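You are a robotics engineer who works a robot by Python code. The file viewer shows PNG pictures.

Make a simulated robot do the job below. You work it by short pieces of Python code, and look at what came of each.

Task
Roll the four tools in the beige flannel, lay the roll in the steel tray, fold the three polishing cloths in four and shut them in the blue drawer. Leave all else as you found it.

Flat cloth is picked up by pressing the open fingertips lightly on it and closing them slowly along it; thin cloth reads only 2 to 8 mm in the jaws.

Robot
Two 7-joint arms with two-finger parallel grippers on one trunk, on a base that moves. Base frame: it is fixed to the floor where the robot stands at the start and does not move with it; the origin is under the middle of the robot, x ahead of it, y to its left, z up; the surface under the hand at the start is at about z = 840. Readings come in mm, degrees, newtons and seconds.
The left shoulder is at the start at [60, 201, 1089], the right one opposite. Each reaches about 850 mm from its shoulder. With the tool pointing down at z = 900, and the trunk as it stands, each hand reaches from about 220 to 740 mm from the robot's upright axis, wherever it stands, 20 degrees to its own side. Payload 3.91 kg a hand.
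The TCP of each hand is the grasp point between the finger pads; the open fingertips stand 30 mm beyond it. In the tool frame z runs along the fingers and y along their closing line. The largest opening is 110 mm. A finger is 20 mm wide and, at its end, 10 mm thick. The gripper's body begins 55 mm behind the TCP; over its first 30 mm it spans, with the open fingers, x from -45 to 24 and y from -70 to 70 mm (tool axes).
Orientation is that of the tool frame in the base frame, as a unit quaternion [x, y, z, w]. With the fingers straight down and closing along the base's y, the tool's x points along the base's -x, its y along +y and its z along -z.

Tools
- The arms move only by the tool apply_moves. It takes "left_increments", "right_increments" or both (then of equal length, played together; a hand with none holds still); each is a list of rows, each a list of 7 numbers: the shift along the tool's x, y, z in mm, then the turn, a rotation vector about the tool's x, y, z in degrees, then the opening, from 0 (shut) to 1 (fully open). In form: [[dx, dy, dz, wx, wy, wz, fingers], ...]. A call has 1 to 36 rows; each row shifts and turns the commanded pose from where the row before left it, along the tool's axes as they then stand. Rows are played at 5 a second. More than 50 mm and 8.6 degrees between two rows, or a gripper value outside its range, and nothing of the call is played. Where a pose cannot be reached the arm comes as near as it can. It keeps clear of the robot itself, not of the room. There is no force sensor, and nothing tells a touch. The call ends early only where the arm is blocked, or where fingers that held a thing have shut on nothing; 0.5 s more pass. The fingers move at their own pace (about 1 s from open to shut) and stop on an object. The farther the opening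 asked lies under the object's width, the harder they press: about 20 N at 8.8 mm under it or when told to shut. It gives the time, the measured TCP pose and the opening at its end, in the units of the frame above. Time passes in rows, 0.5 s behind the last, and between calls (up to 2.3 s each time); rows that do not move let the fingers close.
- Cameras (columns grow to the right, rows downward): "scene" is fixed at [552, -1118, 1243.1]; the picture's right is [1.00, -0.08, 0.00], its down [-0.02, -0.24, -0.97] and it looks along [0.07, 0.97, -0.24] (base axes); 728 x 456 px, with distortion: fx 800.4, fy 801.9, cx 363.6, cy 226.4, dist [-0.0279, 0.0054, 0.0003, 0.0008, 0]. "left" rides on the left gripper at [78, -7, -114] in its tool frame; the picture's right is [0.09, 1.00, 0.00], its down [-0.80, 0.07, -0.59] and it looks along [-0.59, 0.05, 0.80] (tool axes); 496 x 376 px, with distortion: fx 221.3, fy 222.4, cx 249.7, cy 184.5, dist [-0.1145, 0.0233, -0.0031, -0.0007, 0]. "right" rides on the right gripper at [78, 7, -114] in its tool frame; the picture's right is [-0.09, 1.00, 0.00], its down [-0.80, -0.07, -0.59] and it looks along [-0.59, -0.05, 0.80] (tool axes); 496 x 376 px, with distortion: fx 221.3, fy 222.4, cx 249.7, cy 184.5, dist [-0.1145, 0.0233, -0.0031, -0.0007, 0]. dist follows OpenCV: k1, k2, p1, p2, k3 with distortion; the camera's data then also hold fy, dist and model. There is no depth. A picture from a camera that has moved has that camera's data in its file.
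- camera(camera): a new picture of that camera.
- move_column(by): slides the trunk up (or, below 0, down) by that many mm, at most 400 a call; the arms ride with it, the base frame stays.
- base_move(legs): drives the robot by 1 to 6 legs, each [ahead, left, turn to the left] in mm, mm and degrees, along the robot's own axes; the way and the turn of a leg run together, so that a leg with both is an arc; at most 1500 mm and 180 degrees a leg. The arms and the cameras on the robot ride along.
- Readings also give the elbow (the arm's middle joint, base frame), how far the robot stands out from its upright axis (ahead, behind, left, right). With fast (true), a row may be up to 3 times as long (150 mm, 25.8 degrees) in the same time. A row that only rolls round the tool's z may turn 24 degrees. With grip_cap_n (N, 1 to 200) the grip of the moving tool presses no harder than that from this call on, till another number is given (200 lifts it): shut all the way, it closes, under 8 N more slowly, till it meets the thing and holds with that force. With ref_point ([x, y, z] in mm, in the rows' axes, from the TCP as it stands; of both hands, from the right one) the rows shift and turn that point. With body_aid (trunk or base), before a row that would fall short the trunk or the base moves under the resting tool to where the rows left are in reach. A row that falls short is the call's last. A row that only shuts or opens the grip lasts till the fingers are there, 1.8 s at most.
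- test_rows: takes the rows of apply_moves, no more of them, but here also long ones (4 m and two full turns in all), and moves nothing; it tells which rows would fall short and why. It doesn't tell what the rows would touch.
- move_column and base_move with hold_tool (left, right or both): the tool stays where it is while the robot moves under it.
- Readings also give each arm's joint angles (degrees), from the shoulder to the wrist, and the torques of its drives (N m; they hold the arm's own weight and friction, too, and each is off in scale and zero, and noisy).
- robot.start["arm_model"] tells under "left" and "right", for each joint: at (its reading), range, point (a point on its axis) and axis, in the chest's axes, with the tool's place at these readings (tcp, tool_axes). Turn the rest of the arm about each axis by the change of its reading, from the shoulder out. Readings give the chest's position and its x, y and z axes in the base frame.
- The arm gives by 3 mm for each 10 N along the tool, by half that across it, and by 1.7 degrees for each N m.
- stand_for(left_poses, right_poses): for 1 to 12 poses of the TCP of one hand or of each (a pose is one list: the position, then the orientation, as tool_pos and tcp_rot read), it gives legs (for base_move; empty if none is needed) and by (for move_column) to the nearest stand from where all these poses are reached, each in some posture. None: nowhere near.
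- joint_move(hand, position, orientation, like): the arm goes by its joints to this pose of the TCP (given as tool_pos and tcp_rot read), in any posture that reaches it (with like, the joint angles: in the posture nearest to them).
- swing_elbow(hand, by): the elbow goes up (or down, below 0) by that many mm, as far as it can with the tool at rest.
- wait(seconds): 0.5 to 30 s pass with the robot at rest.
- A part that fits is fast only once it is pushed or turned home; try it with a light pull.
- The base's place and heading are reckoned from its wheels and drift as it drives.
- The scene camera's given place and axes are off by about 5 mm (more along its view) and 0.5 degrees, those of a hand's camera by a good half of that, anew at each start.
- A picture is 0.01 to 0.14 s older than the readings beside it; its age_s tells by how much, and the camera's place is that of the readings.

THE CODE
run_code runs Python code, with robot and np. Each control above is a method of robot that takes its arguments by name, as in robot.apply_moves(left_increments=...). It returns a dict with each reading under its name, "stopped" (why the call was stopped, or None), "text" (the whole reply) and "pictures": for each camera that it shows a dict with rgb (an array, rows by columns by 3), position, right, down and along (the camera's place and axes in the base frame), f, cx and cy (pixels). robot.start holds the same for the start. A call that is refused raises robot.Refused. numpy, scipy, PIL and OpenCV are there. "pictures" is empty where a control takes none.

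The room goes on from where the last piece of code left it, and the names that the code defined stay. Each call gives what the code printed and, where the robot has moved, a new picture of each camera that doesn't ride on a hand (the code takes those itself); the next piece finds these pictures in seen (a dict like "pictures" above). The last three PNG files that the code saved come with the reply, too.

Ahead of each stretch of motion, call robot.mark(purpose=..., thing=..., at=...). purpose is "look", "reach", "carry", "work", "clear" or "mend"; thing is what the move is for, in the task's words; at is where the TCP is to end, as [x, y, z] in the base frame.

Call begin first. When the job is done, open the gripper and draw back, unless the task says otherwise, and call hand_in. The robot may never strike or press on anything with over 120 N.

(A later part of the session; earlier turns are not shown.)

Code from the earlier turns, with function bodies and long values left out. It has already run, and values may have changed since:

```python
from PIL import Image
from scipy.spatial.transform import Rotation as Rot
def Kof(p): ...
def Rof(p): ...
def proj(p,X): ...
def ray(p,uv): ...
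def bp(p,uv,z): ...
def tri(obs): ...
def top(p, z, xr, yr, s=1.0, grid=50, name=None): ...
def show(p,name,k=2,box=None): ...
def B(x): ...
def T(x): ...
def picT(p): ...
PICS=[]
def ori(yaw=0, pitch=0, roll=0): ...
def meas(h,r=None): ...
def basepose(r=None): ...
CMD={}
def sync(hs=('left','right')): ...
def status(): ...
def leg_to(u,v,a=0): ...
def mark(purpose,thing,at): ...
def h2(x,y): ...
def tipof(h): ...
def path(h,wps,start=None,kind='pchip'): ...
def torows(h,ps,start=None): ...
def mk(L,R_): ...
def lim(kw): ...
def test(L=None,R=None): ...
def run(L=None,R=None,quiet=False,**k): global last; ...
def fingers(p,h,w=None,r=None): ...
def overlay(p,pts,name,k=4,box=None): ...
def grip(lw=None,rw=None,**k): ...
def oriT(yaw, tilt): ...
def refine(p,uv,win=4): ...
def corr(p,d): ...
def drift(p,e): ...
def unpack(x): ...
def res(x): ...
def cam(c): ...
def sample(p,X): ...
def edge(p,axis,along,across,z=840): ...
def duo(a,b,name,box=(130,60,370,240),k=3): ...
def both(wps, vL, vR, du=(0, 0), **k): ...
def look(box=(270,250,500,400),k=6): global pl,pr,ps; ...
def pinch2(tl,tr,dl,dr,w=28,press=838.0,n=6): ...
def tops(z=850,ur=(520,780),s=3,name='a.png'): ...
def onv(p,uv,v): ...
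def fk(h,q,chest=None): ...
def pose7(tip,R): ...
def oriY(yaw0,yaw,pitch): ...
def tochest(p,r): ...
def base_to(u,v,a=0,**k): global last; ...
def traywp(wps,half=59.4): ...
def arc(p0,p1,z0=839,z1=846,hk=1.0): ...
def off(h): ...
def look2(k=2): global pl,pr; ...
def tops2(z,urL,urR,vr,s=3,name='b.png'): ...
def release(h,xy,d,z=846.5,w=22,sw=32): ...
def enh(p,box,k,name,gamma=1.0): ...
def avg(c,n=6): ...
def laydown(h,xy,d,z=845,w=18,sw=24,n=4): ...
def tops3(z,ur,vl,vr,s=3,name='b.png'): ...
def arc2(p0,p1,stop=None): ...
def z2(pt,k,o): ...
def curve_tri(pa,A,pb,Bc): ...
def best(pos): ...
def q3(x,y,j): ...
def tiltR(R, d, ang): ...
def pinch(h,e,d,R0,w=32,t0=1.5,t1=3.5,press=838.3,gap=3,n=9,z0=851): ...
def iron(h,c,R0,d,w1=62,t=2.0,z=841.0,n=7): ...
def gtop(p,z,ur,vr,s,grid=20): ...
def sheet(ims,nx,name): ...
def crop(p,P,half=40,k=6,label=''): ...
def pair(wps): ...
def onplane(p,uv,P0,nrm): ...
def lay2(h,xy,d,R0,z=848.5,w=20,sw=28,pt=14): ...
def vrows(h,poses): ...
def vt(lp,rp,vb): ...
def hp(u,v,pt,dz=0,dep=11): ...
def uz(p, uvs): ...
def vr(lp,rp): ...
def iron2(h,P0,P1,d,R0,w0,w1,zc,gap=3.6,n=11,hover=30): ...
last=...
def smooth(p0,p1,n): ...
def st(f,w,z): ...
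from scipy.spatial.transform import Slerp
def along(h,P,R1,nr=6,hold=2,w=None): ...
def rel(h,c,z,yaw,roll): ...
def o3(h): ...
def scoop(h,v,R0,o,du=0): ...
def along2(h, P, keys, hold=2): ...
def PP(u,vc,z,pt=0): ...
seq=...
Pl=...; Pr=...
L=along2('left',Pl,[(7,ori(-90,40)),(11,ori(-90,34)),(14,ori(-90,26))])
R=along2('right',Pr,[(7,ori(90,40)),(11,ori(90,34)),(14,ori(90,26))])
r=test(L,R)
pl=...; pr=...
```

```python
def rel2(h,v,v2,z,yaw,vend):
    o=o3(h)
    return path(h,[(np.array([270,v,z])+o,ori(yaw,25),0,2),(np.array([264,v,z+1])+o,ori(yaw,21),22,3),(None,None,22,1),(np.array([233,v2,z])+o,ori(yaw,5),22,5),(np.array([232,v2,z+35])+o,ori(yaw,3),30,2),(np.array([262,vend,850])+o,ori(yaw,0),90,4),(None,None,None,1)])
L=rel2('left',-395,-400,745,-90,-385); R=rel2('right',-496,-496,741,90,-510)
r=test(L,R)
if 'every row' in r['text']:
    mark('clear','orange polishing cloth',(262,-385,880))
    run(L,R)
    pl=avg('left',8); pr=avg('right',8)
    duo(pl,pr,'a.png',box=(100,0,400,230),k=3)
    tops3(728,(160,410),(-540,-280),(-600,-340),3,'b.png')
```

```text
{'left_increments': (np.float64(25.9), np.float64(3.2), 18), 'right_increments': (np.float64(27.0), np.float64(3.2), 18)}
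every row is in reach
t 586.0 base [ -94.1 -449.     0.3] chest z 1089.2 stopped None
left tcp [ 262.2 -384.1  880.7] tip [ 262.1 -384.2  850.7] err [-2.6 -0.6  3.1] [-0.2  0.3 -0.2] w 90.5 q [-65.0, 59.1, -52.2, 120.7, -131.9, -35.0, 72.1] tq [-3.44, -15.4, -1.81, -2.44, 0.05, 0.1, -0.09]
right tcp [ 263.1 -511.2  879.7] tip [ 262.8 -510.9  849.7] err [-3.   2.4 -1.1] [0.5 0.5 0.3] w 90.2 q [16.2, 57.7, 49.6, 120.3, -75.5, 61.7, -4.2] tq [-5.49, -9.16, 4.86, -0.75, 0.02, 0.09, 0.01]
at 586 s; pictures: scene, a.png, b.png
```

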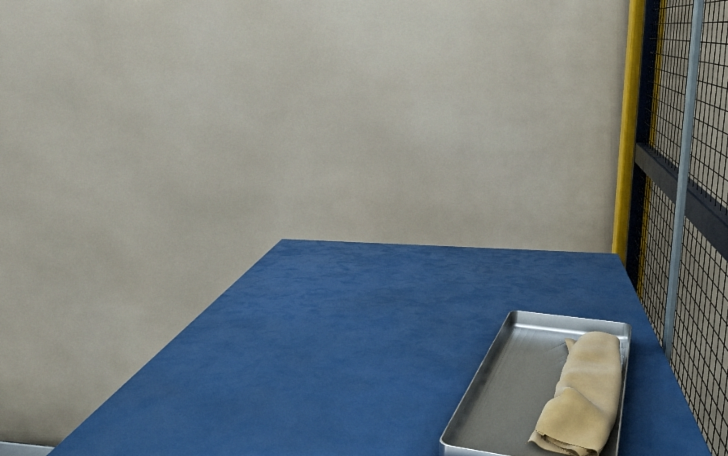

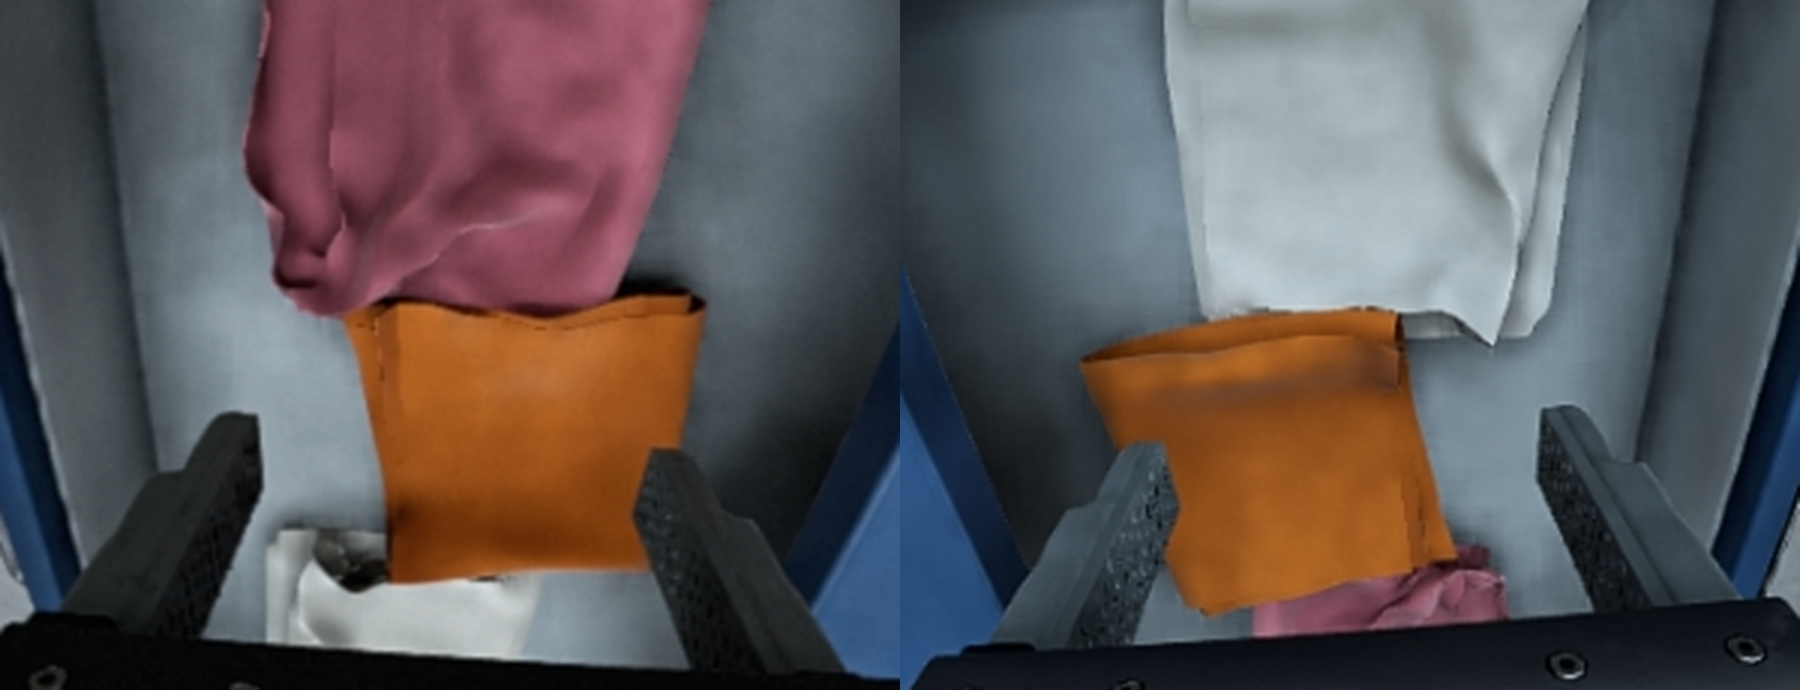

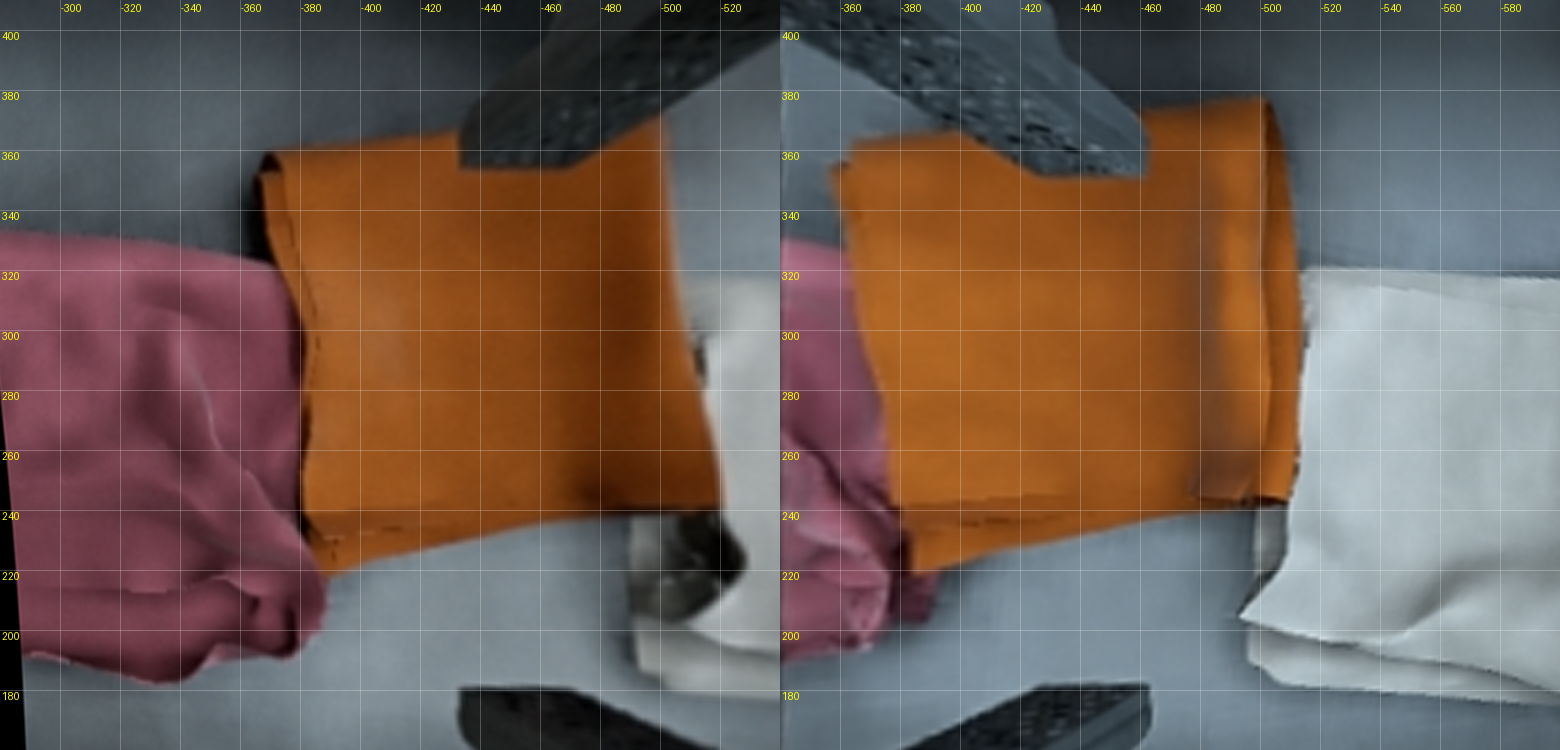

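```python
print(last['text'])
show(pl,'a.png',2); show(pr,'c.png',2)
for vb,vh in [((-90,-186),-480),((-200,-280),-470),((-250,-330),-470),((-280,-449),-436)]:
    seq=[hp(75.5,vh,15,dz=50),hp(75.5,vh,15),hp(160,vh,18),hp(250,vh,21),hp(340.5,vh,22)]
    lp=[((vb[0]+330,vb[1]+230,980),ori(-90,0))]
    print(vb,vt(lp,seq,vb))
```

```text
time: 586.0
left_tool_pos: [158.0, -437.4, 880.7]
left_tcp_rot: [0.792, 0.611, -0.003, -0.001]
left_width: 90.5
left_joint angles: [-65.0, 59.1, -52.2, 120.7, -131.9, -35.0, 72.1]
left_joint torques: [-3.44, -15.4, -1.81, -2.44, 0.05, 0.1, -0.09]
left_elbow: [-20.0, -445.0, 1343.0]
right_tool_pos: [127.1, -560.7, 879.7]
right_tcp_rot: [-0.615, 0.789, 0.006, 0.001]
right_width: 90.2
right_joint angles: [16.2, 57.7, 49.6, 120.3, -75.5, 61.7, -4.2]
right_joint torques: [-5.49, -9.16, 4.86, -0.75, 0.02, 0.09, 0.01]
right_elbow: [41.0, -824.0, 1232.0]
left joints allow a turn about the tool's z of: [170.0, -120.0]
right joints allow a turn about the tool's z of: [250.0, -170.0]
trunk travel left (down, up): [-534.0, 56.0]
robot x, y, heading: [-203.2, -411.3, -14.2]
stands out: [410.0, 290.0, 300.0, 410.0]
chest position: [-198.9, -414.8, 1089.2]
chest axes: [[0.9695, -0.2453, -0.0018], [0.2453, 0.9695, 0.0006], [0.0016, -0.001, 1.0]]
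(-90, -186) right hand would fall short: row 1, 2, 3 (row 1: the arm would meet the robot's body; short by 107.0 mm and 7.0 degrees; another posture of the arm reaches the last pose; with body_aid the robot looks for a place from which the rows are in reach)
(-200, -280) every row is in reach
(-250, -330) every row is in reach
(-280, -449) every row is in reach
at 586 s; pictures: scene, a.png, c.png
```

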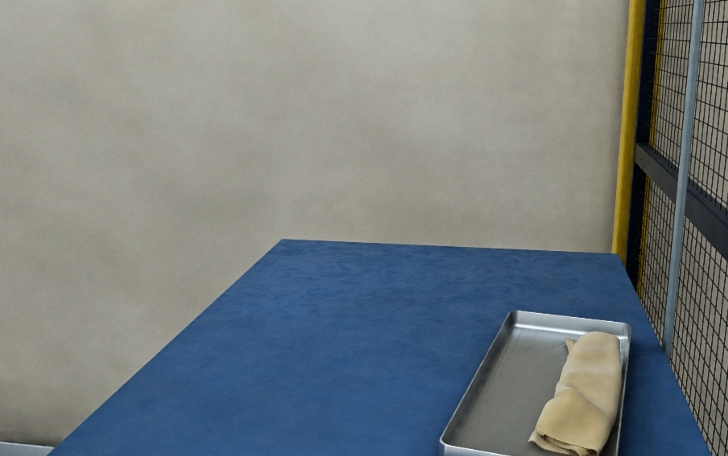

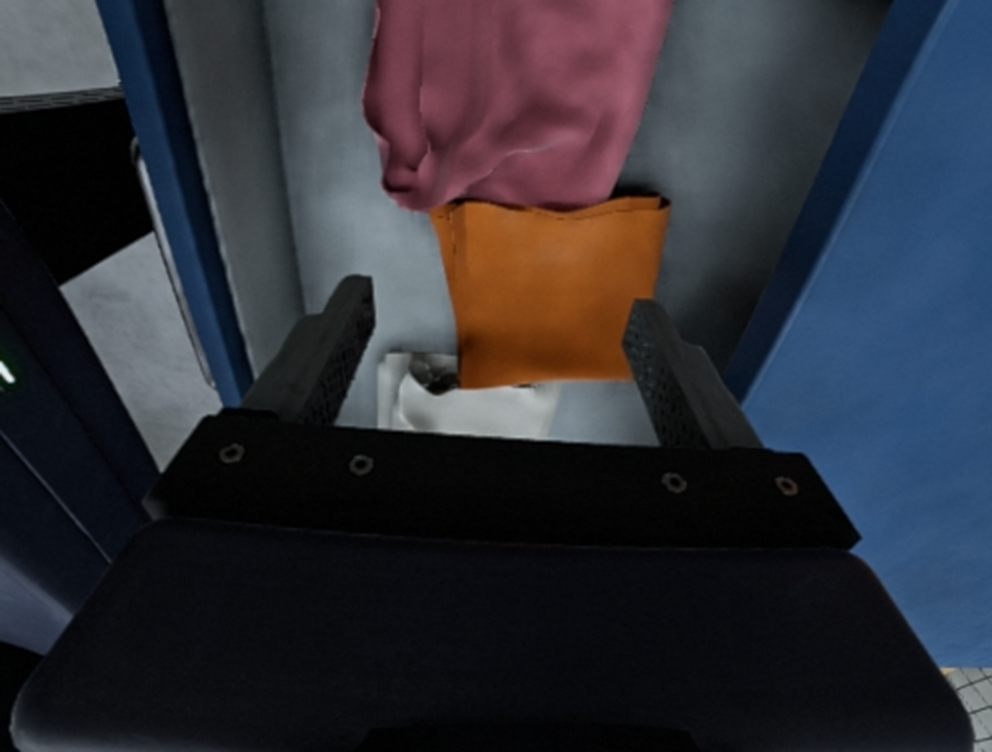

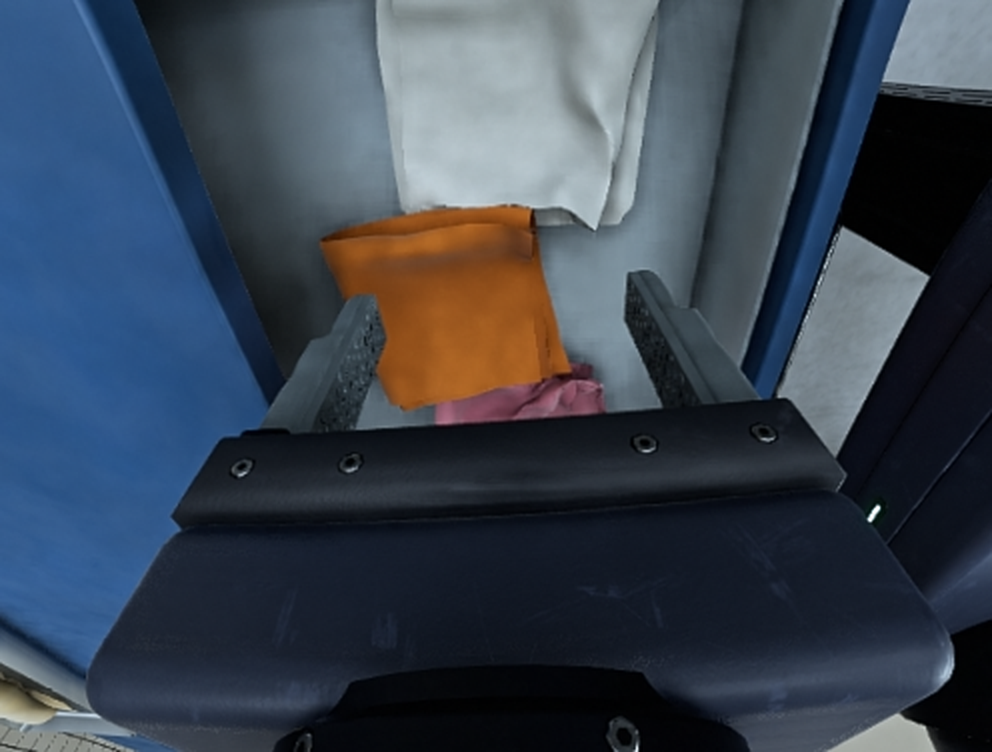

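```python
def virt(p,h,tip,R1):
    p0,R0_=meas(h); dR=R1@R0_.T; q=dict(p); t1=np.array(tip)-30*R1[:,2]
    q['position']=t1+dR@(p['position']-p0)
    for k in ('right','down','along'): q[k]=dR@np.array(p[k])
    return q
ql=virt(pl,'left',(215.8,-265.6,1144.5),ori(-89.5,0,-4)); qr=virt(pr,'right',(214.4,-357.1,1142),ori(90.5,0,5))
print('shelf',bp(ql,np.array([[130,385],[0,385],[140,420],[90,590]])/2,0).round(0))
print('sign',bp(qr,np.array([[905,325],[850,400],[940,480],[935,360]])/2,0).round(0))
for i,p in enumerate(PICS):
    if p['name']!='scene' and p['along'][0]<-0.3 and p['position'][2]>1100: print(i,p['name'],p['position'].round(0),np.round(p['along'],2))
show(PICS[118],'a.png',2)
```

```text
shelf [[-1248. -1524.     0.]
 [-1928. -1608.     0.]
 [-1304. -1750.     0.]
 [-2856. -4062.     0.]]
sign [[-1320.   599.     0.]
 [-1273.  1010.     0.]
 [-2247.  1798.     0.]
 [-1580.   803.     0.]]
120 left [ 518.   21. 1320.] [-0.6 -0.1 -0.8]
121 right [ 735.    1. 1325.] [-0.6  0.1 -0.8]
at 586 s; pictures: a.png
```

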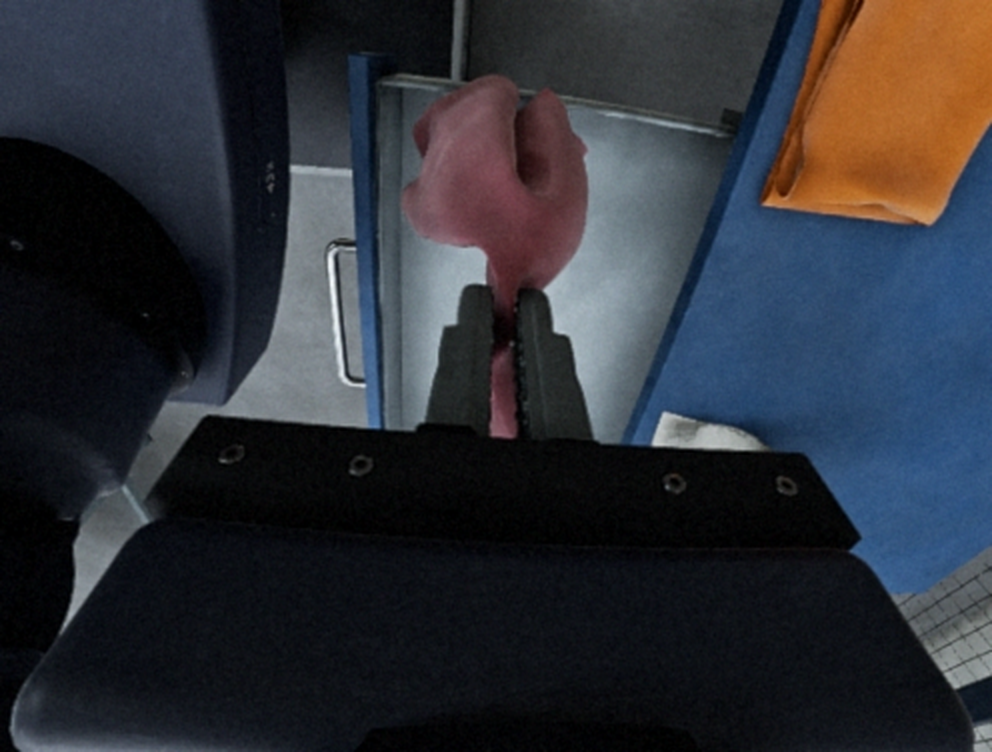

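```python
mark('reach','blue drawer',(107,-392,880))
base_to(-250,-340,0.3)
pl=avg('left',5); pr=avg('right',5)
duo(pl,pr,'a.png',box=(60,0,440,240),k=2)
tops3(760,(30,170),(-540,-300),(-540,-300),3,'b.png')
```

```text
[-155.40561959008875, 109.77154970955968, 0.039999999999998426]
t 587.6 base [-247.8 -341.4    0.3] chest z 1089.2 stopped None
left tcp [ 107.2 -277.   879.7] tip [ 106.9 -277.1  849.7] err [-2.6 -0.6  3.1] [-0.2  0.3 -0.2] w 90.5 q [-64.8, 59.2, -52.2, 120.5, -131.9, -35.1, 72.1] tq [-4.56, -16.05, -2.32, -2.51, -0.07, -0.08, -0.03]
right tcp [ 107.2 -403.8  879.4] tip [ 107.  -403.5  849.4] err [-3.   2.4 -1.1] [0.5 0.5 0.3] w 90.2 q [16.2, 57.7, 49.6, 120.2, -75.5, 61.7, -4.3] tq [-4.76, -9.36, 5.18, -0.89, 0.14, 0.02, -0.02]
at 588 s; pictures: scene, a.png, b.png
```

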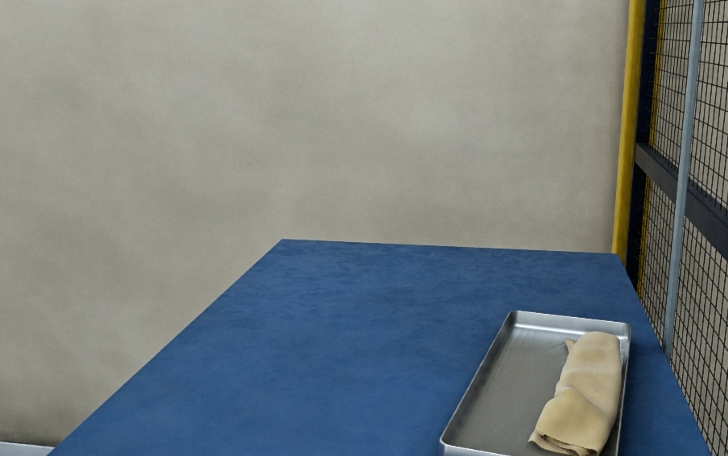

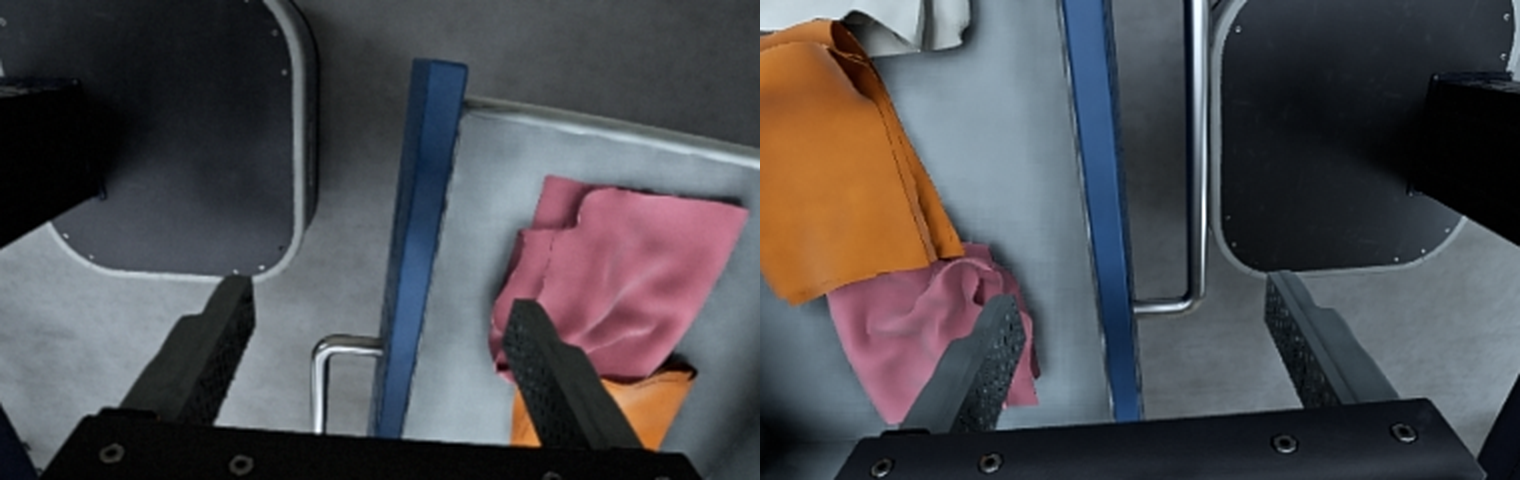

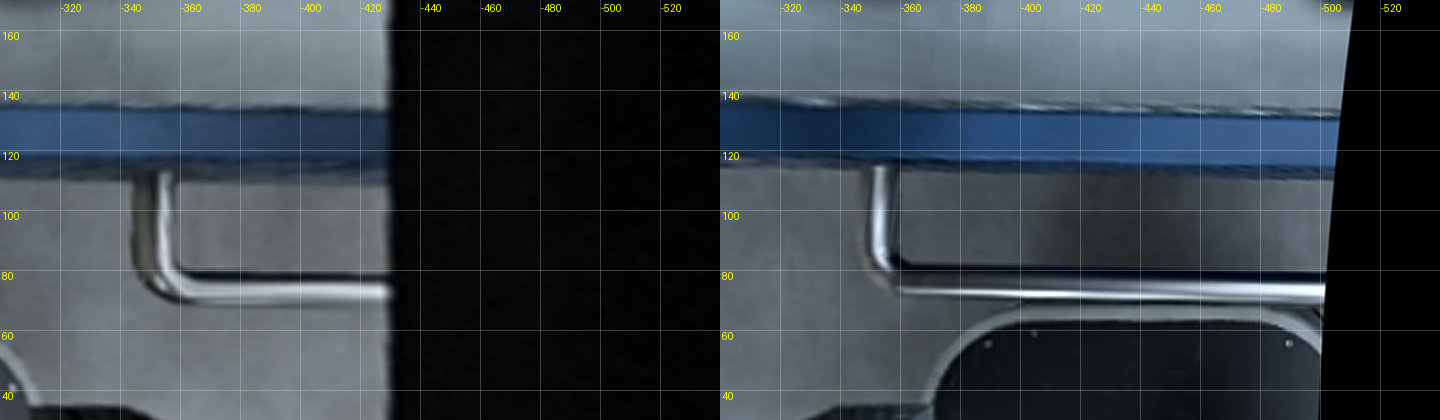

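```python
oR=o3('right'); vh=-440; u0=74.
def H(u,pt,dz=0,w=None,n=1):
    t_,R_=hp(u,vh-0.025*(u-u0),pt,dz); return (t_+oR,R_,w,n)
R=path('right',[H(u0+4,3,75,34,4),H(u0,4,35,30,2),H(u0,4,0,30,3),(None,None,6,3),(None,None,6,1)])
n0=len(R)
s=np.arange(1,17)/16; s=s*s*(3-2*s)*0.6+0.4*s
R+=path('right',[H(u0+256*f,4+17*min(1,f*1.1),0,6,1) for f in s]+[H(u0+266,21,0,6,3),(None,None,None,1)],start=R[-1],kind='lin')
r=test(None,R)
if 'every row' in r['text']:
    mark('reach','blue drawer',(73,-440,779))
    ok=run(None,R[:n0])
    if ok and 8<last['right_width']<14:
        mark('work','blue drawer',(333,-447,778))
        run(None,R[n0:])
    pl=avg('left',5); pr=avg('right',5)
    show(pr,'a.png',2.5); show(pl,'c.png',2)
```

```text
{'right_increments': (np.float64(21.3), np.float64(1.5), 33)}
every row is in reach
t 591.7 base [-247.7 -341.4    0.3] chest z 1089.7 stopped None
left tcp [ 105.8 -276.3  880.4] tip [ 105.6 -276.5  850.4] err [-4.   0.   3.8] [-0.2  0.1 -0.2] w 90.5 q [-64.9, 59.2, -52.1, 120.7, -131.9, -34.9, 72.1] tq [-3.53, -15.79, -2.08, -2.88, -0.01, -0.01, -0.08]
right tcp [  71.6 -438.2  779.5] tip [  73.3 -438.   749.6] err [-4.   4.2 -0.5] [0.3 0.7 0. ] w 12.0 q [19.4, 68.2, 34.5, 127.9, -105.8, 53.6, 14.6] tq [-4.58, -9.18, 3.76, 2.75, 0.08, 0.6, -0.32]
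t 596.0 base [-247.8 -341.4    0.3] chest z 1090.2 stopped None
left tcp [ 105.6 -276.7  880.4] tip [ 105.5 -276.8  850.4] err [-4.1 -0.3  3.8] [-0.2  0.1 -0.2] w 90.5 q [-64.8, 59.2, -52.0, 120.6, -131.8, -34.9, 72.0] tq [-3.86, -15.99, -2.2, -2.7, -0.02, -0.02, -0.07]
right tcp [ 330.9 -444.3  777.1] tip [ 341.4 -444.2  749. ] err [-5.2  4.7 -1.7] [ 0.3  0.5 -0. ] w 12.0 q [16.7, 73.5, 34.4, 87.2, -100.0, 46.5, -15.9] tq [-7.0, -11.49, 5.09, -2.03, -0.69, -0.63, -0.32]
at 596 s; pictures: scene, a.png, c.png
```

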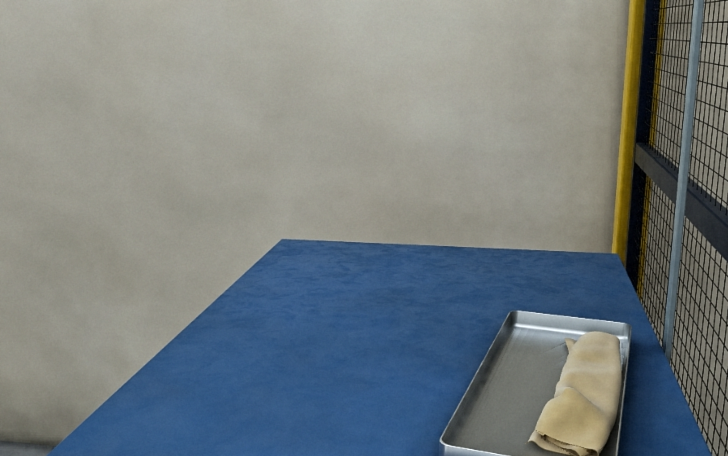

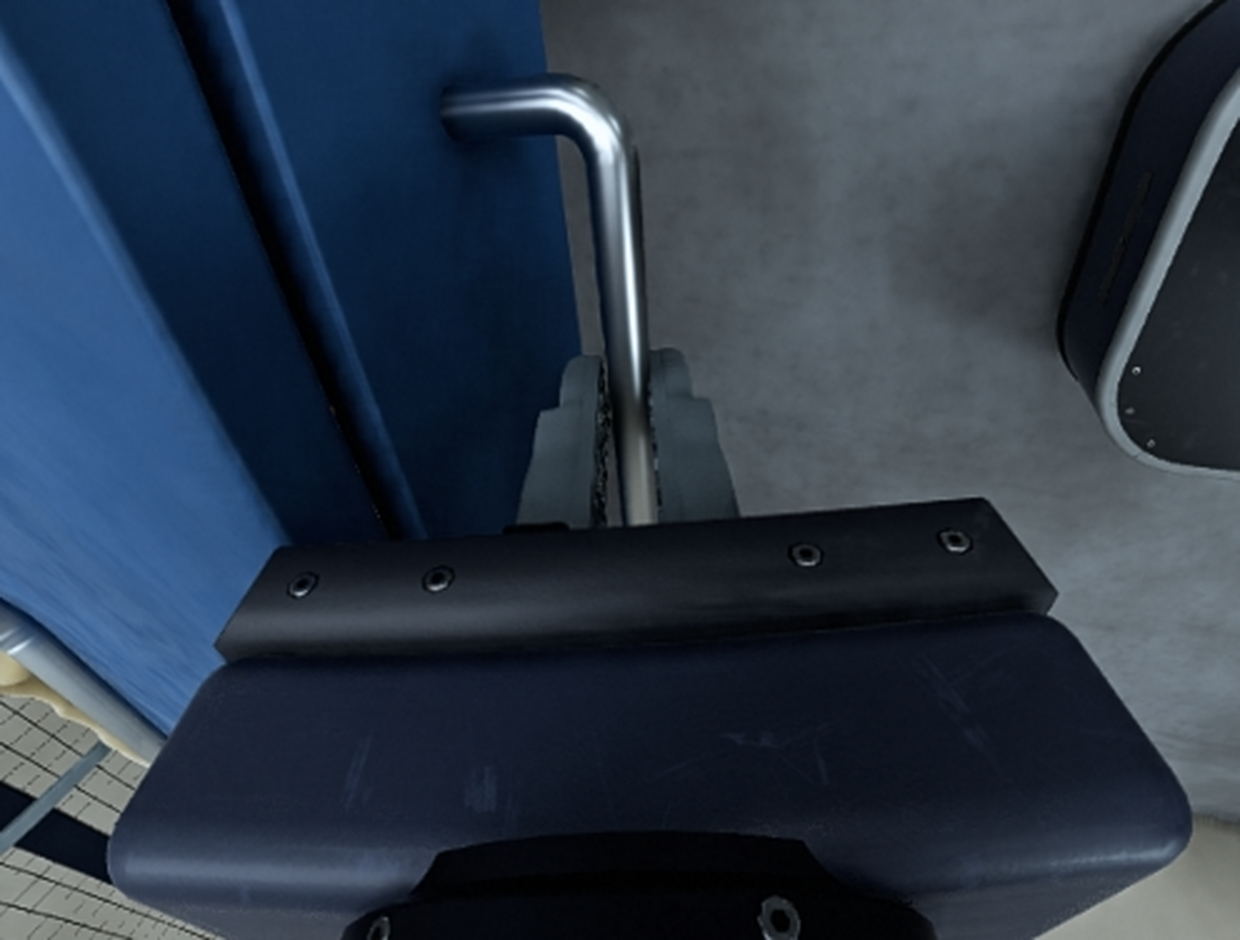

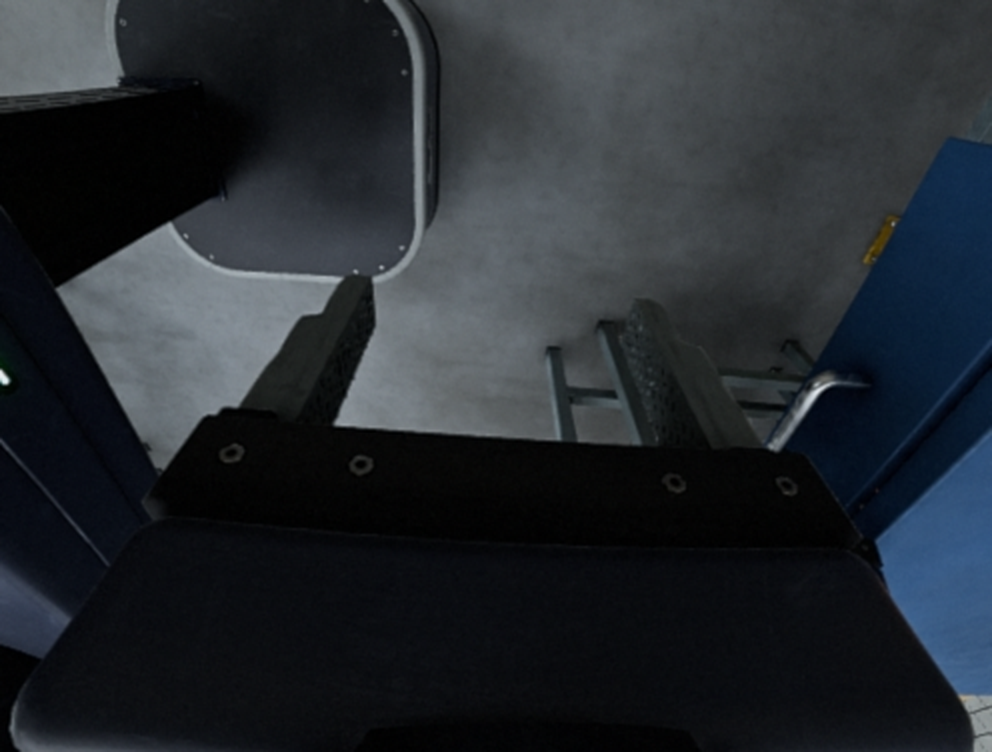

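```python
t0=CMD['right'][0]+30*CMD['right'][1][:,2]; a0=tipof('right')
mark('work','blue drawer',(333,-445,777))
run(None,path('right',[(t0+[3,0,0],None,6,2),(None,None,None,1)],kind='lin'))
print(tipof('right')-a0)
pr2=avg('right',5)
top(pr2,760,(300,420),(-540,-420),5,grid=10,name='b.png'); 
a=top(pr,760,(300,420),(-540,-420),5,grid=10); b=top(pr2,760,(300,420),(-540,-420),5,grid=10)
I=Image.new('RGB',(a.size[0]*2,a.size[1]));I.paste(a,(0,0));I.paste(b,(a.size[0],0));I.save('b.png')
```

```text
t 596.7 base [-247.8 -341.4    0.3] chest z 1090.2 stopped None
left tcp [ 105.6 -276.6  880.4] tip [ 105.5 -276.7  850.4] err [-4.2 -0.2  3.8] [-0.2  0.1 -0.2] w 90.5 q [-64.8, 59.2, -52.0, 120.6, -131.8, -34.9, 72.0] tq [-3.84, -16.23, -2.03, -2.6, -0.01, 0.01, -0.08]
right tcp [ 334.  -444.4  777.1] tip [ 344.5 -444.2  749. ] err [-5.1  4.7 -1.7] [ 0.3  0.5 -0. ] w 12.0 q [16.6, 73.7, 34.4, 86.4, -99.6, 46.4, -16.6] tq [-7.34, -11.39, 5.19, -2.37, -0.78, -0.62, -0.3]
[3. 0. 0.]
at 597 s; pictures: scene, b.png
```

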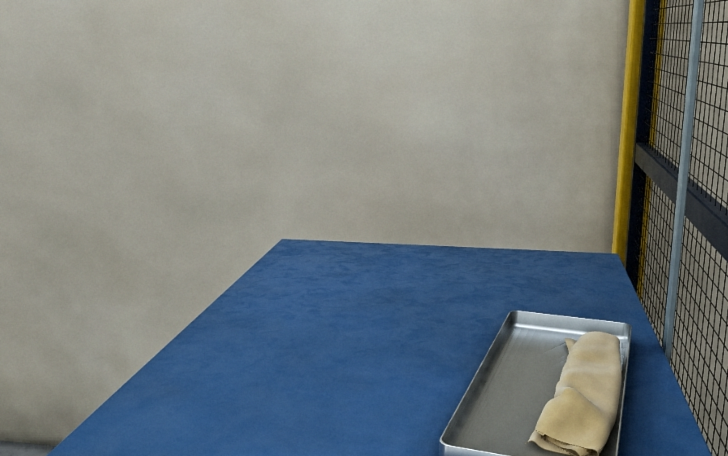

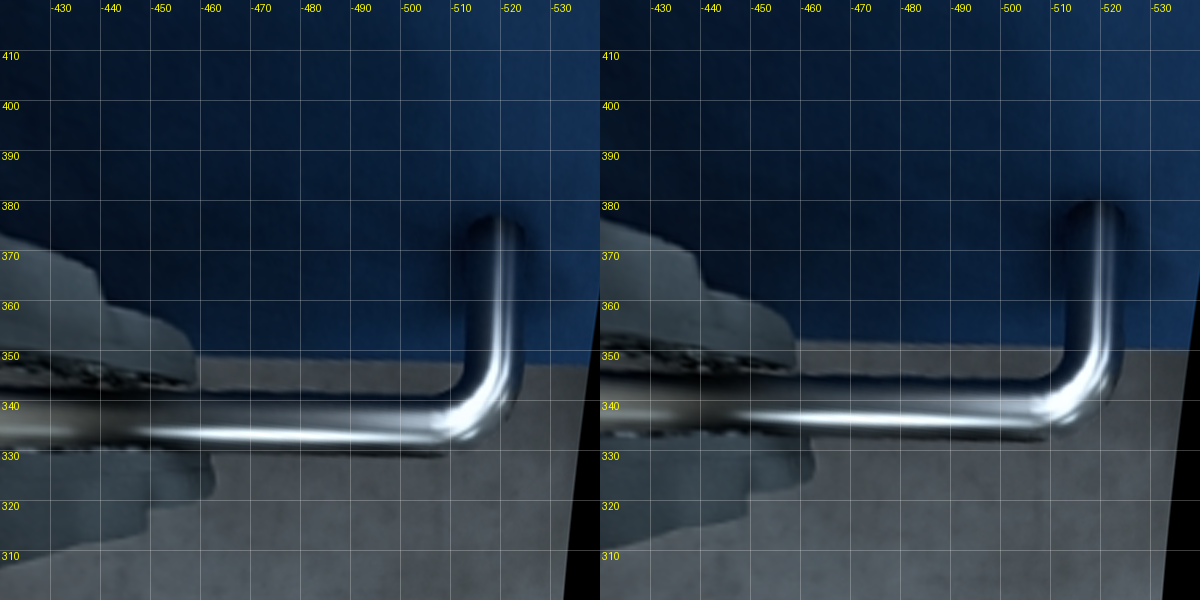

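```python
t0=CMD['right'][0]+30*CMD['right'][1][:,2]; a0=tipof('right')
run(None,path('right',[(t0+[4,0,0],None,6,2),(None,None,None,1)],kind='lin'))
print(tipof('right')-a0)
pr3=avg('right',5)
a=top(pr2,760,(300,420),(-540,-420),5,grid=10); b=top(pr3,760,(300,420),(-540,-420),5,grid=10)
I=Image.new('RGB',(a.size[0]*2,a.size[1]));I.paste(a,(0,0));I.paste(b,(a.size[0],0));I.save('b.png'); show(pr3,'a.png',2)
```

```text
t 597.4 base [-247.9 -341.4    0.3] chest z 1090.2 stopped None
left tcp [ 105.2 -276.8  880.6] tip [ 105.1 -276.9  850.6] err [-4.6 -0.4  4. ] [-0.2 -0.  -0.3] w 90.5 q [-64.8, 59.3, -52.0, 120.6, -131.8, -34.9, 72.0] tq [-3.37, -15.44, -2.04, -3.22, -0.03, -0.1, -0.08]
right tcp [ 334.6 -444.4  777.1] tip [ 345.  -444.3  749. ] err [-8.6  4.6 -1.7] [ 0.4  0.8 -0.1] w 12.0 q [16.6, 73.9, 34.5, 85.8, -98.8, 46.5, -17.6] tq [-7.79, -12.42, 6.0, -5.14, -1.82, -1.31, -0.27]
[4. 0. 0.]
at 597 s; pictures: scene, b.png, a.png
```

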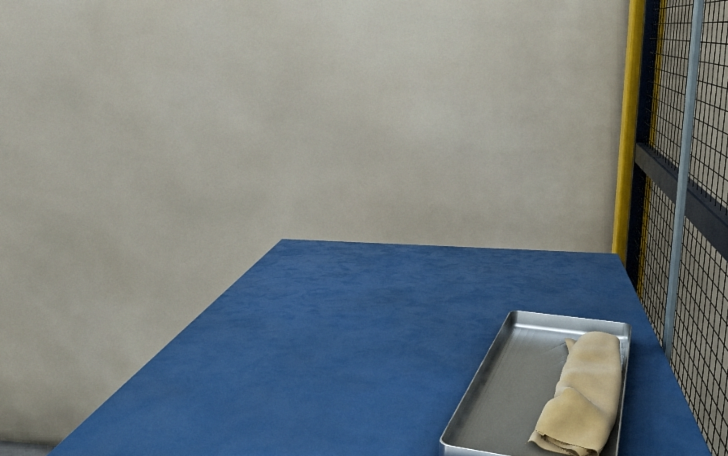

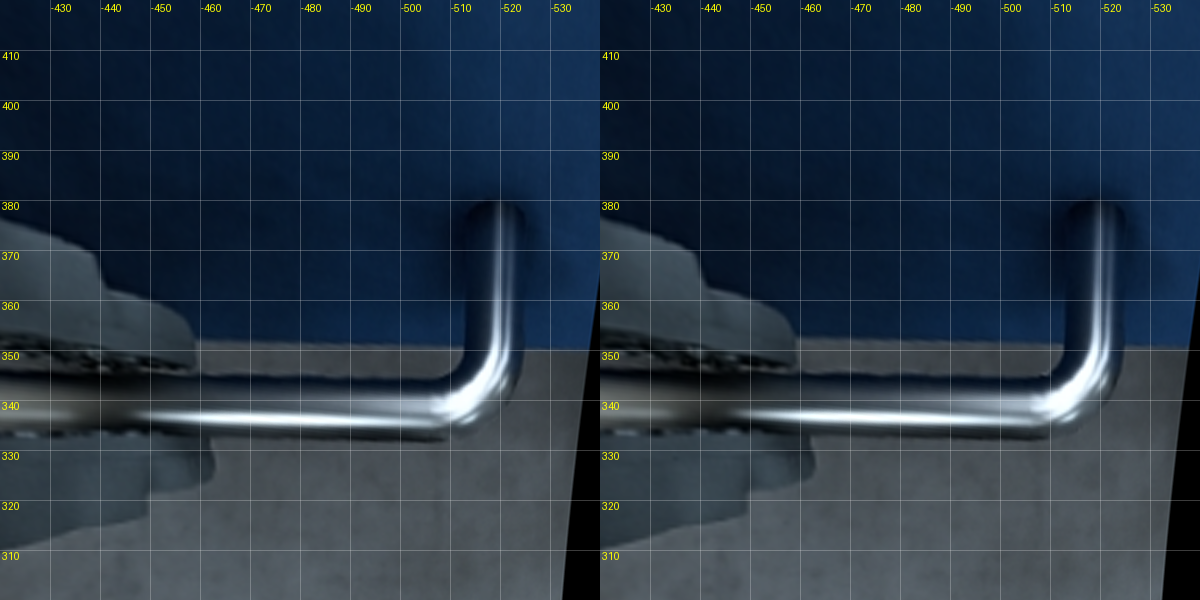

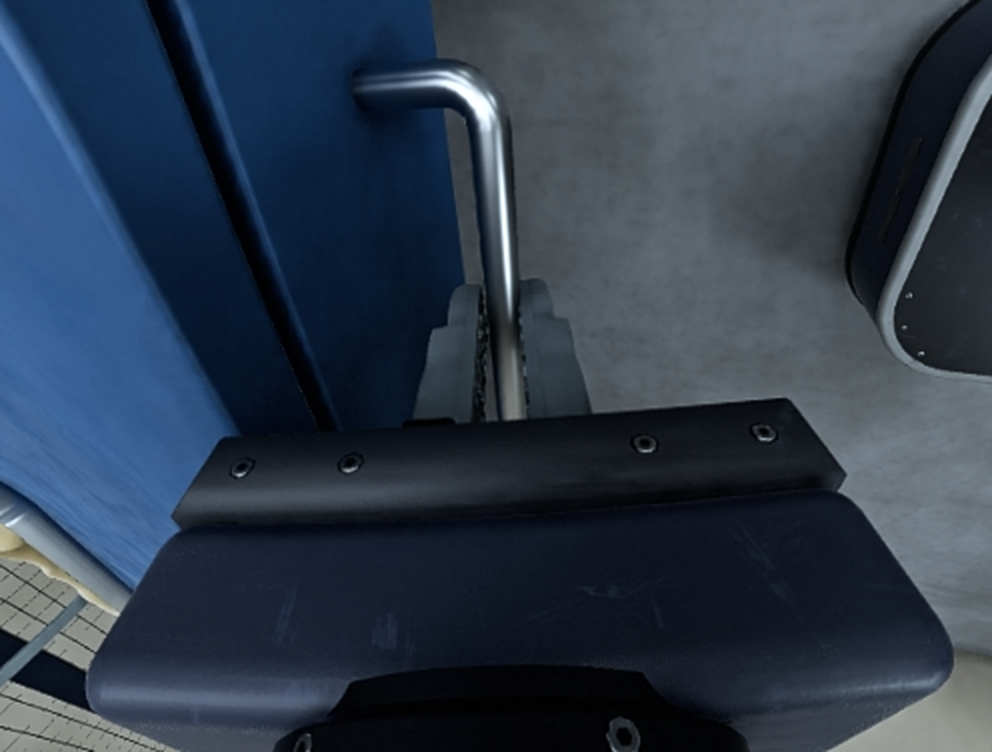

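```python
t0=CMD['right'][0]+30*CMD['right'][1][:,2]; f=CMD['right'][1][:,2]
t1=t0+[-4,0,0]
R=path('right',[(t1,None,20,2),(t1,None,30,2),(None,None,30,1),(t1-45*f,None,30,3),((270,-465,850),ori(90,14),60,4),((200,-490,890),ori(90,5),90,4),(None,None,None,1)])
r=test(None,R)
if 'every row' in r['text']:
    mark('clear','blue drawer',(197,-490,920))
    run(None,R)
    pr=avg('right',4); pl=avg('left',4); ps=avg('scene',4)
    show(pr,'a.png',2); enh(ps,(420,290,660,456),5,'c.png',0.9)
    top(pr,760,(280,420),(-580,-330),4,grid=20,name='b.png')
```

```text
{'right_increments': (np.float64(26.9), np.float64(2.3), 17)}
every row is in reach
t 601.2 base [-247.8 -341.4    0.3] chest z 1089.8 stopped None
left tcp [ 105.8 -276.6  880.2] tip [ 105.7 -276.7  850.2] err [-3.9 -0.2  3.6] [-0.2  0.1 -0.2] w 90.5 q [-64.9, 59.2, -52.1, 120.6, -131.9, -34.9, 72.1] tq [-4.27, -16.8, -2.5, -2.7, -0.08, -0.1, -0.02]
right tcp [ 193.5 -486.4  918.9] tip [ 196.  -486.1  889. ] err [-3.9  3.6 -1. ] [0.5 0.2 0.3] w 90.5 q [27.7, 47.9, 50.4, 111.3, -69.7, 60.8, -28.0] tq [-5.46, -9.22, 4.76, -2.58, 0.01, 0.15, -0.08]
at 601 s; pictures: scene, a.png, c.png, b.png
```

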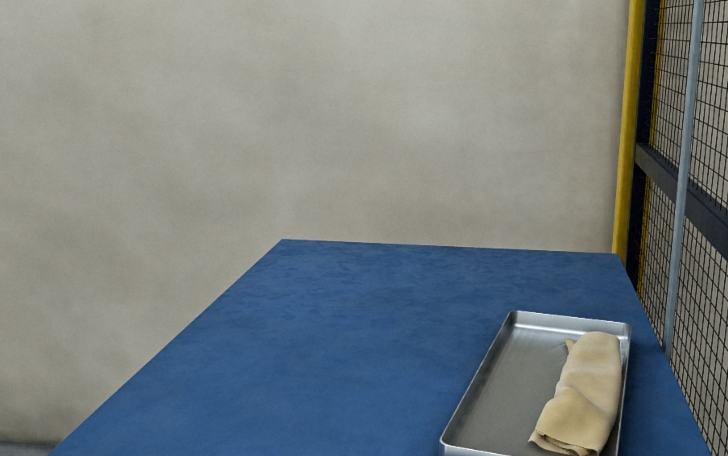

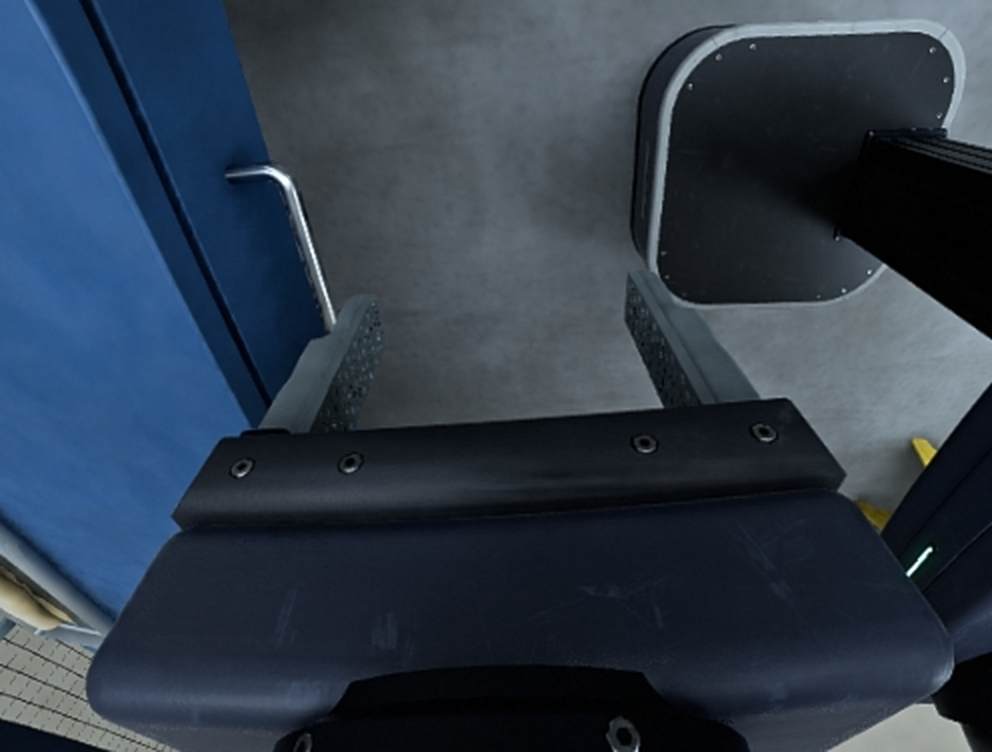

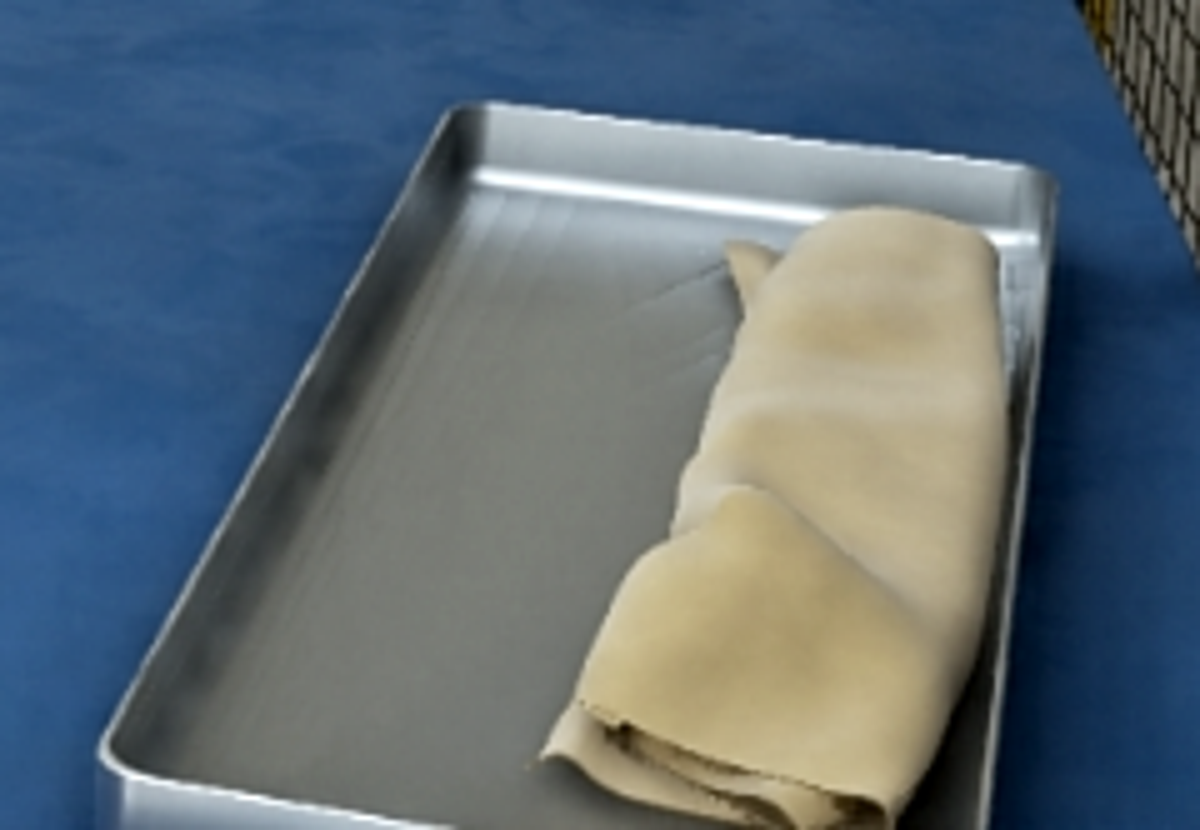

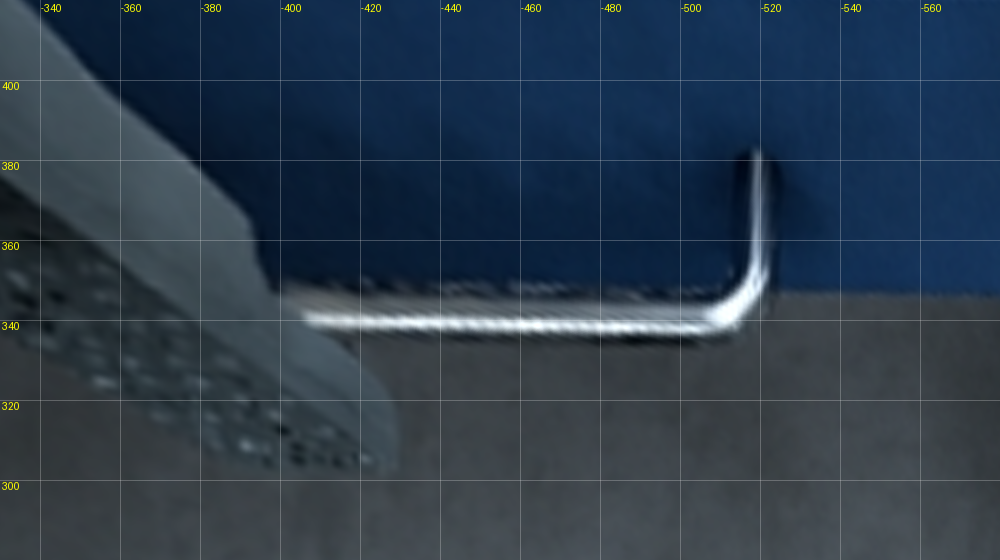

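Request:
hand_in()

```text
Handed in.
```

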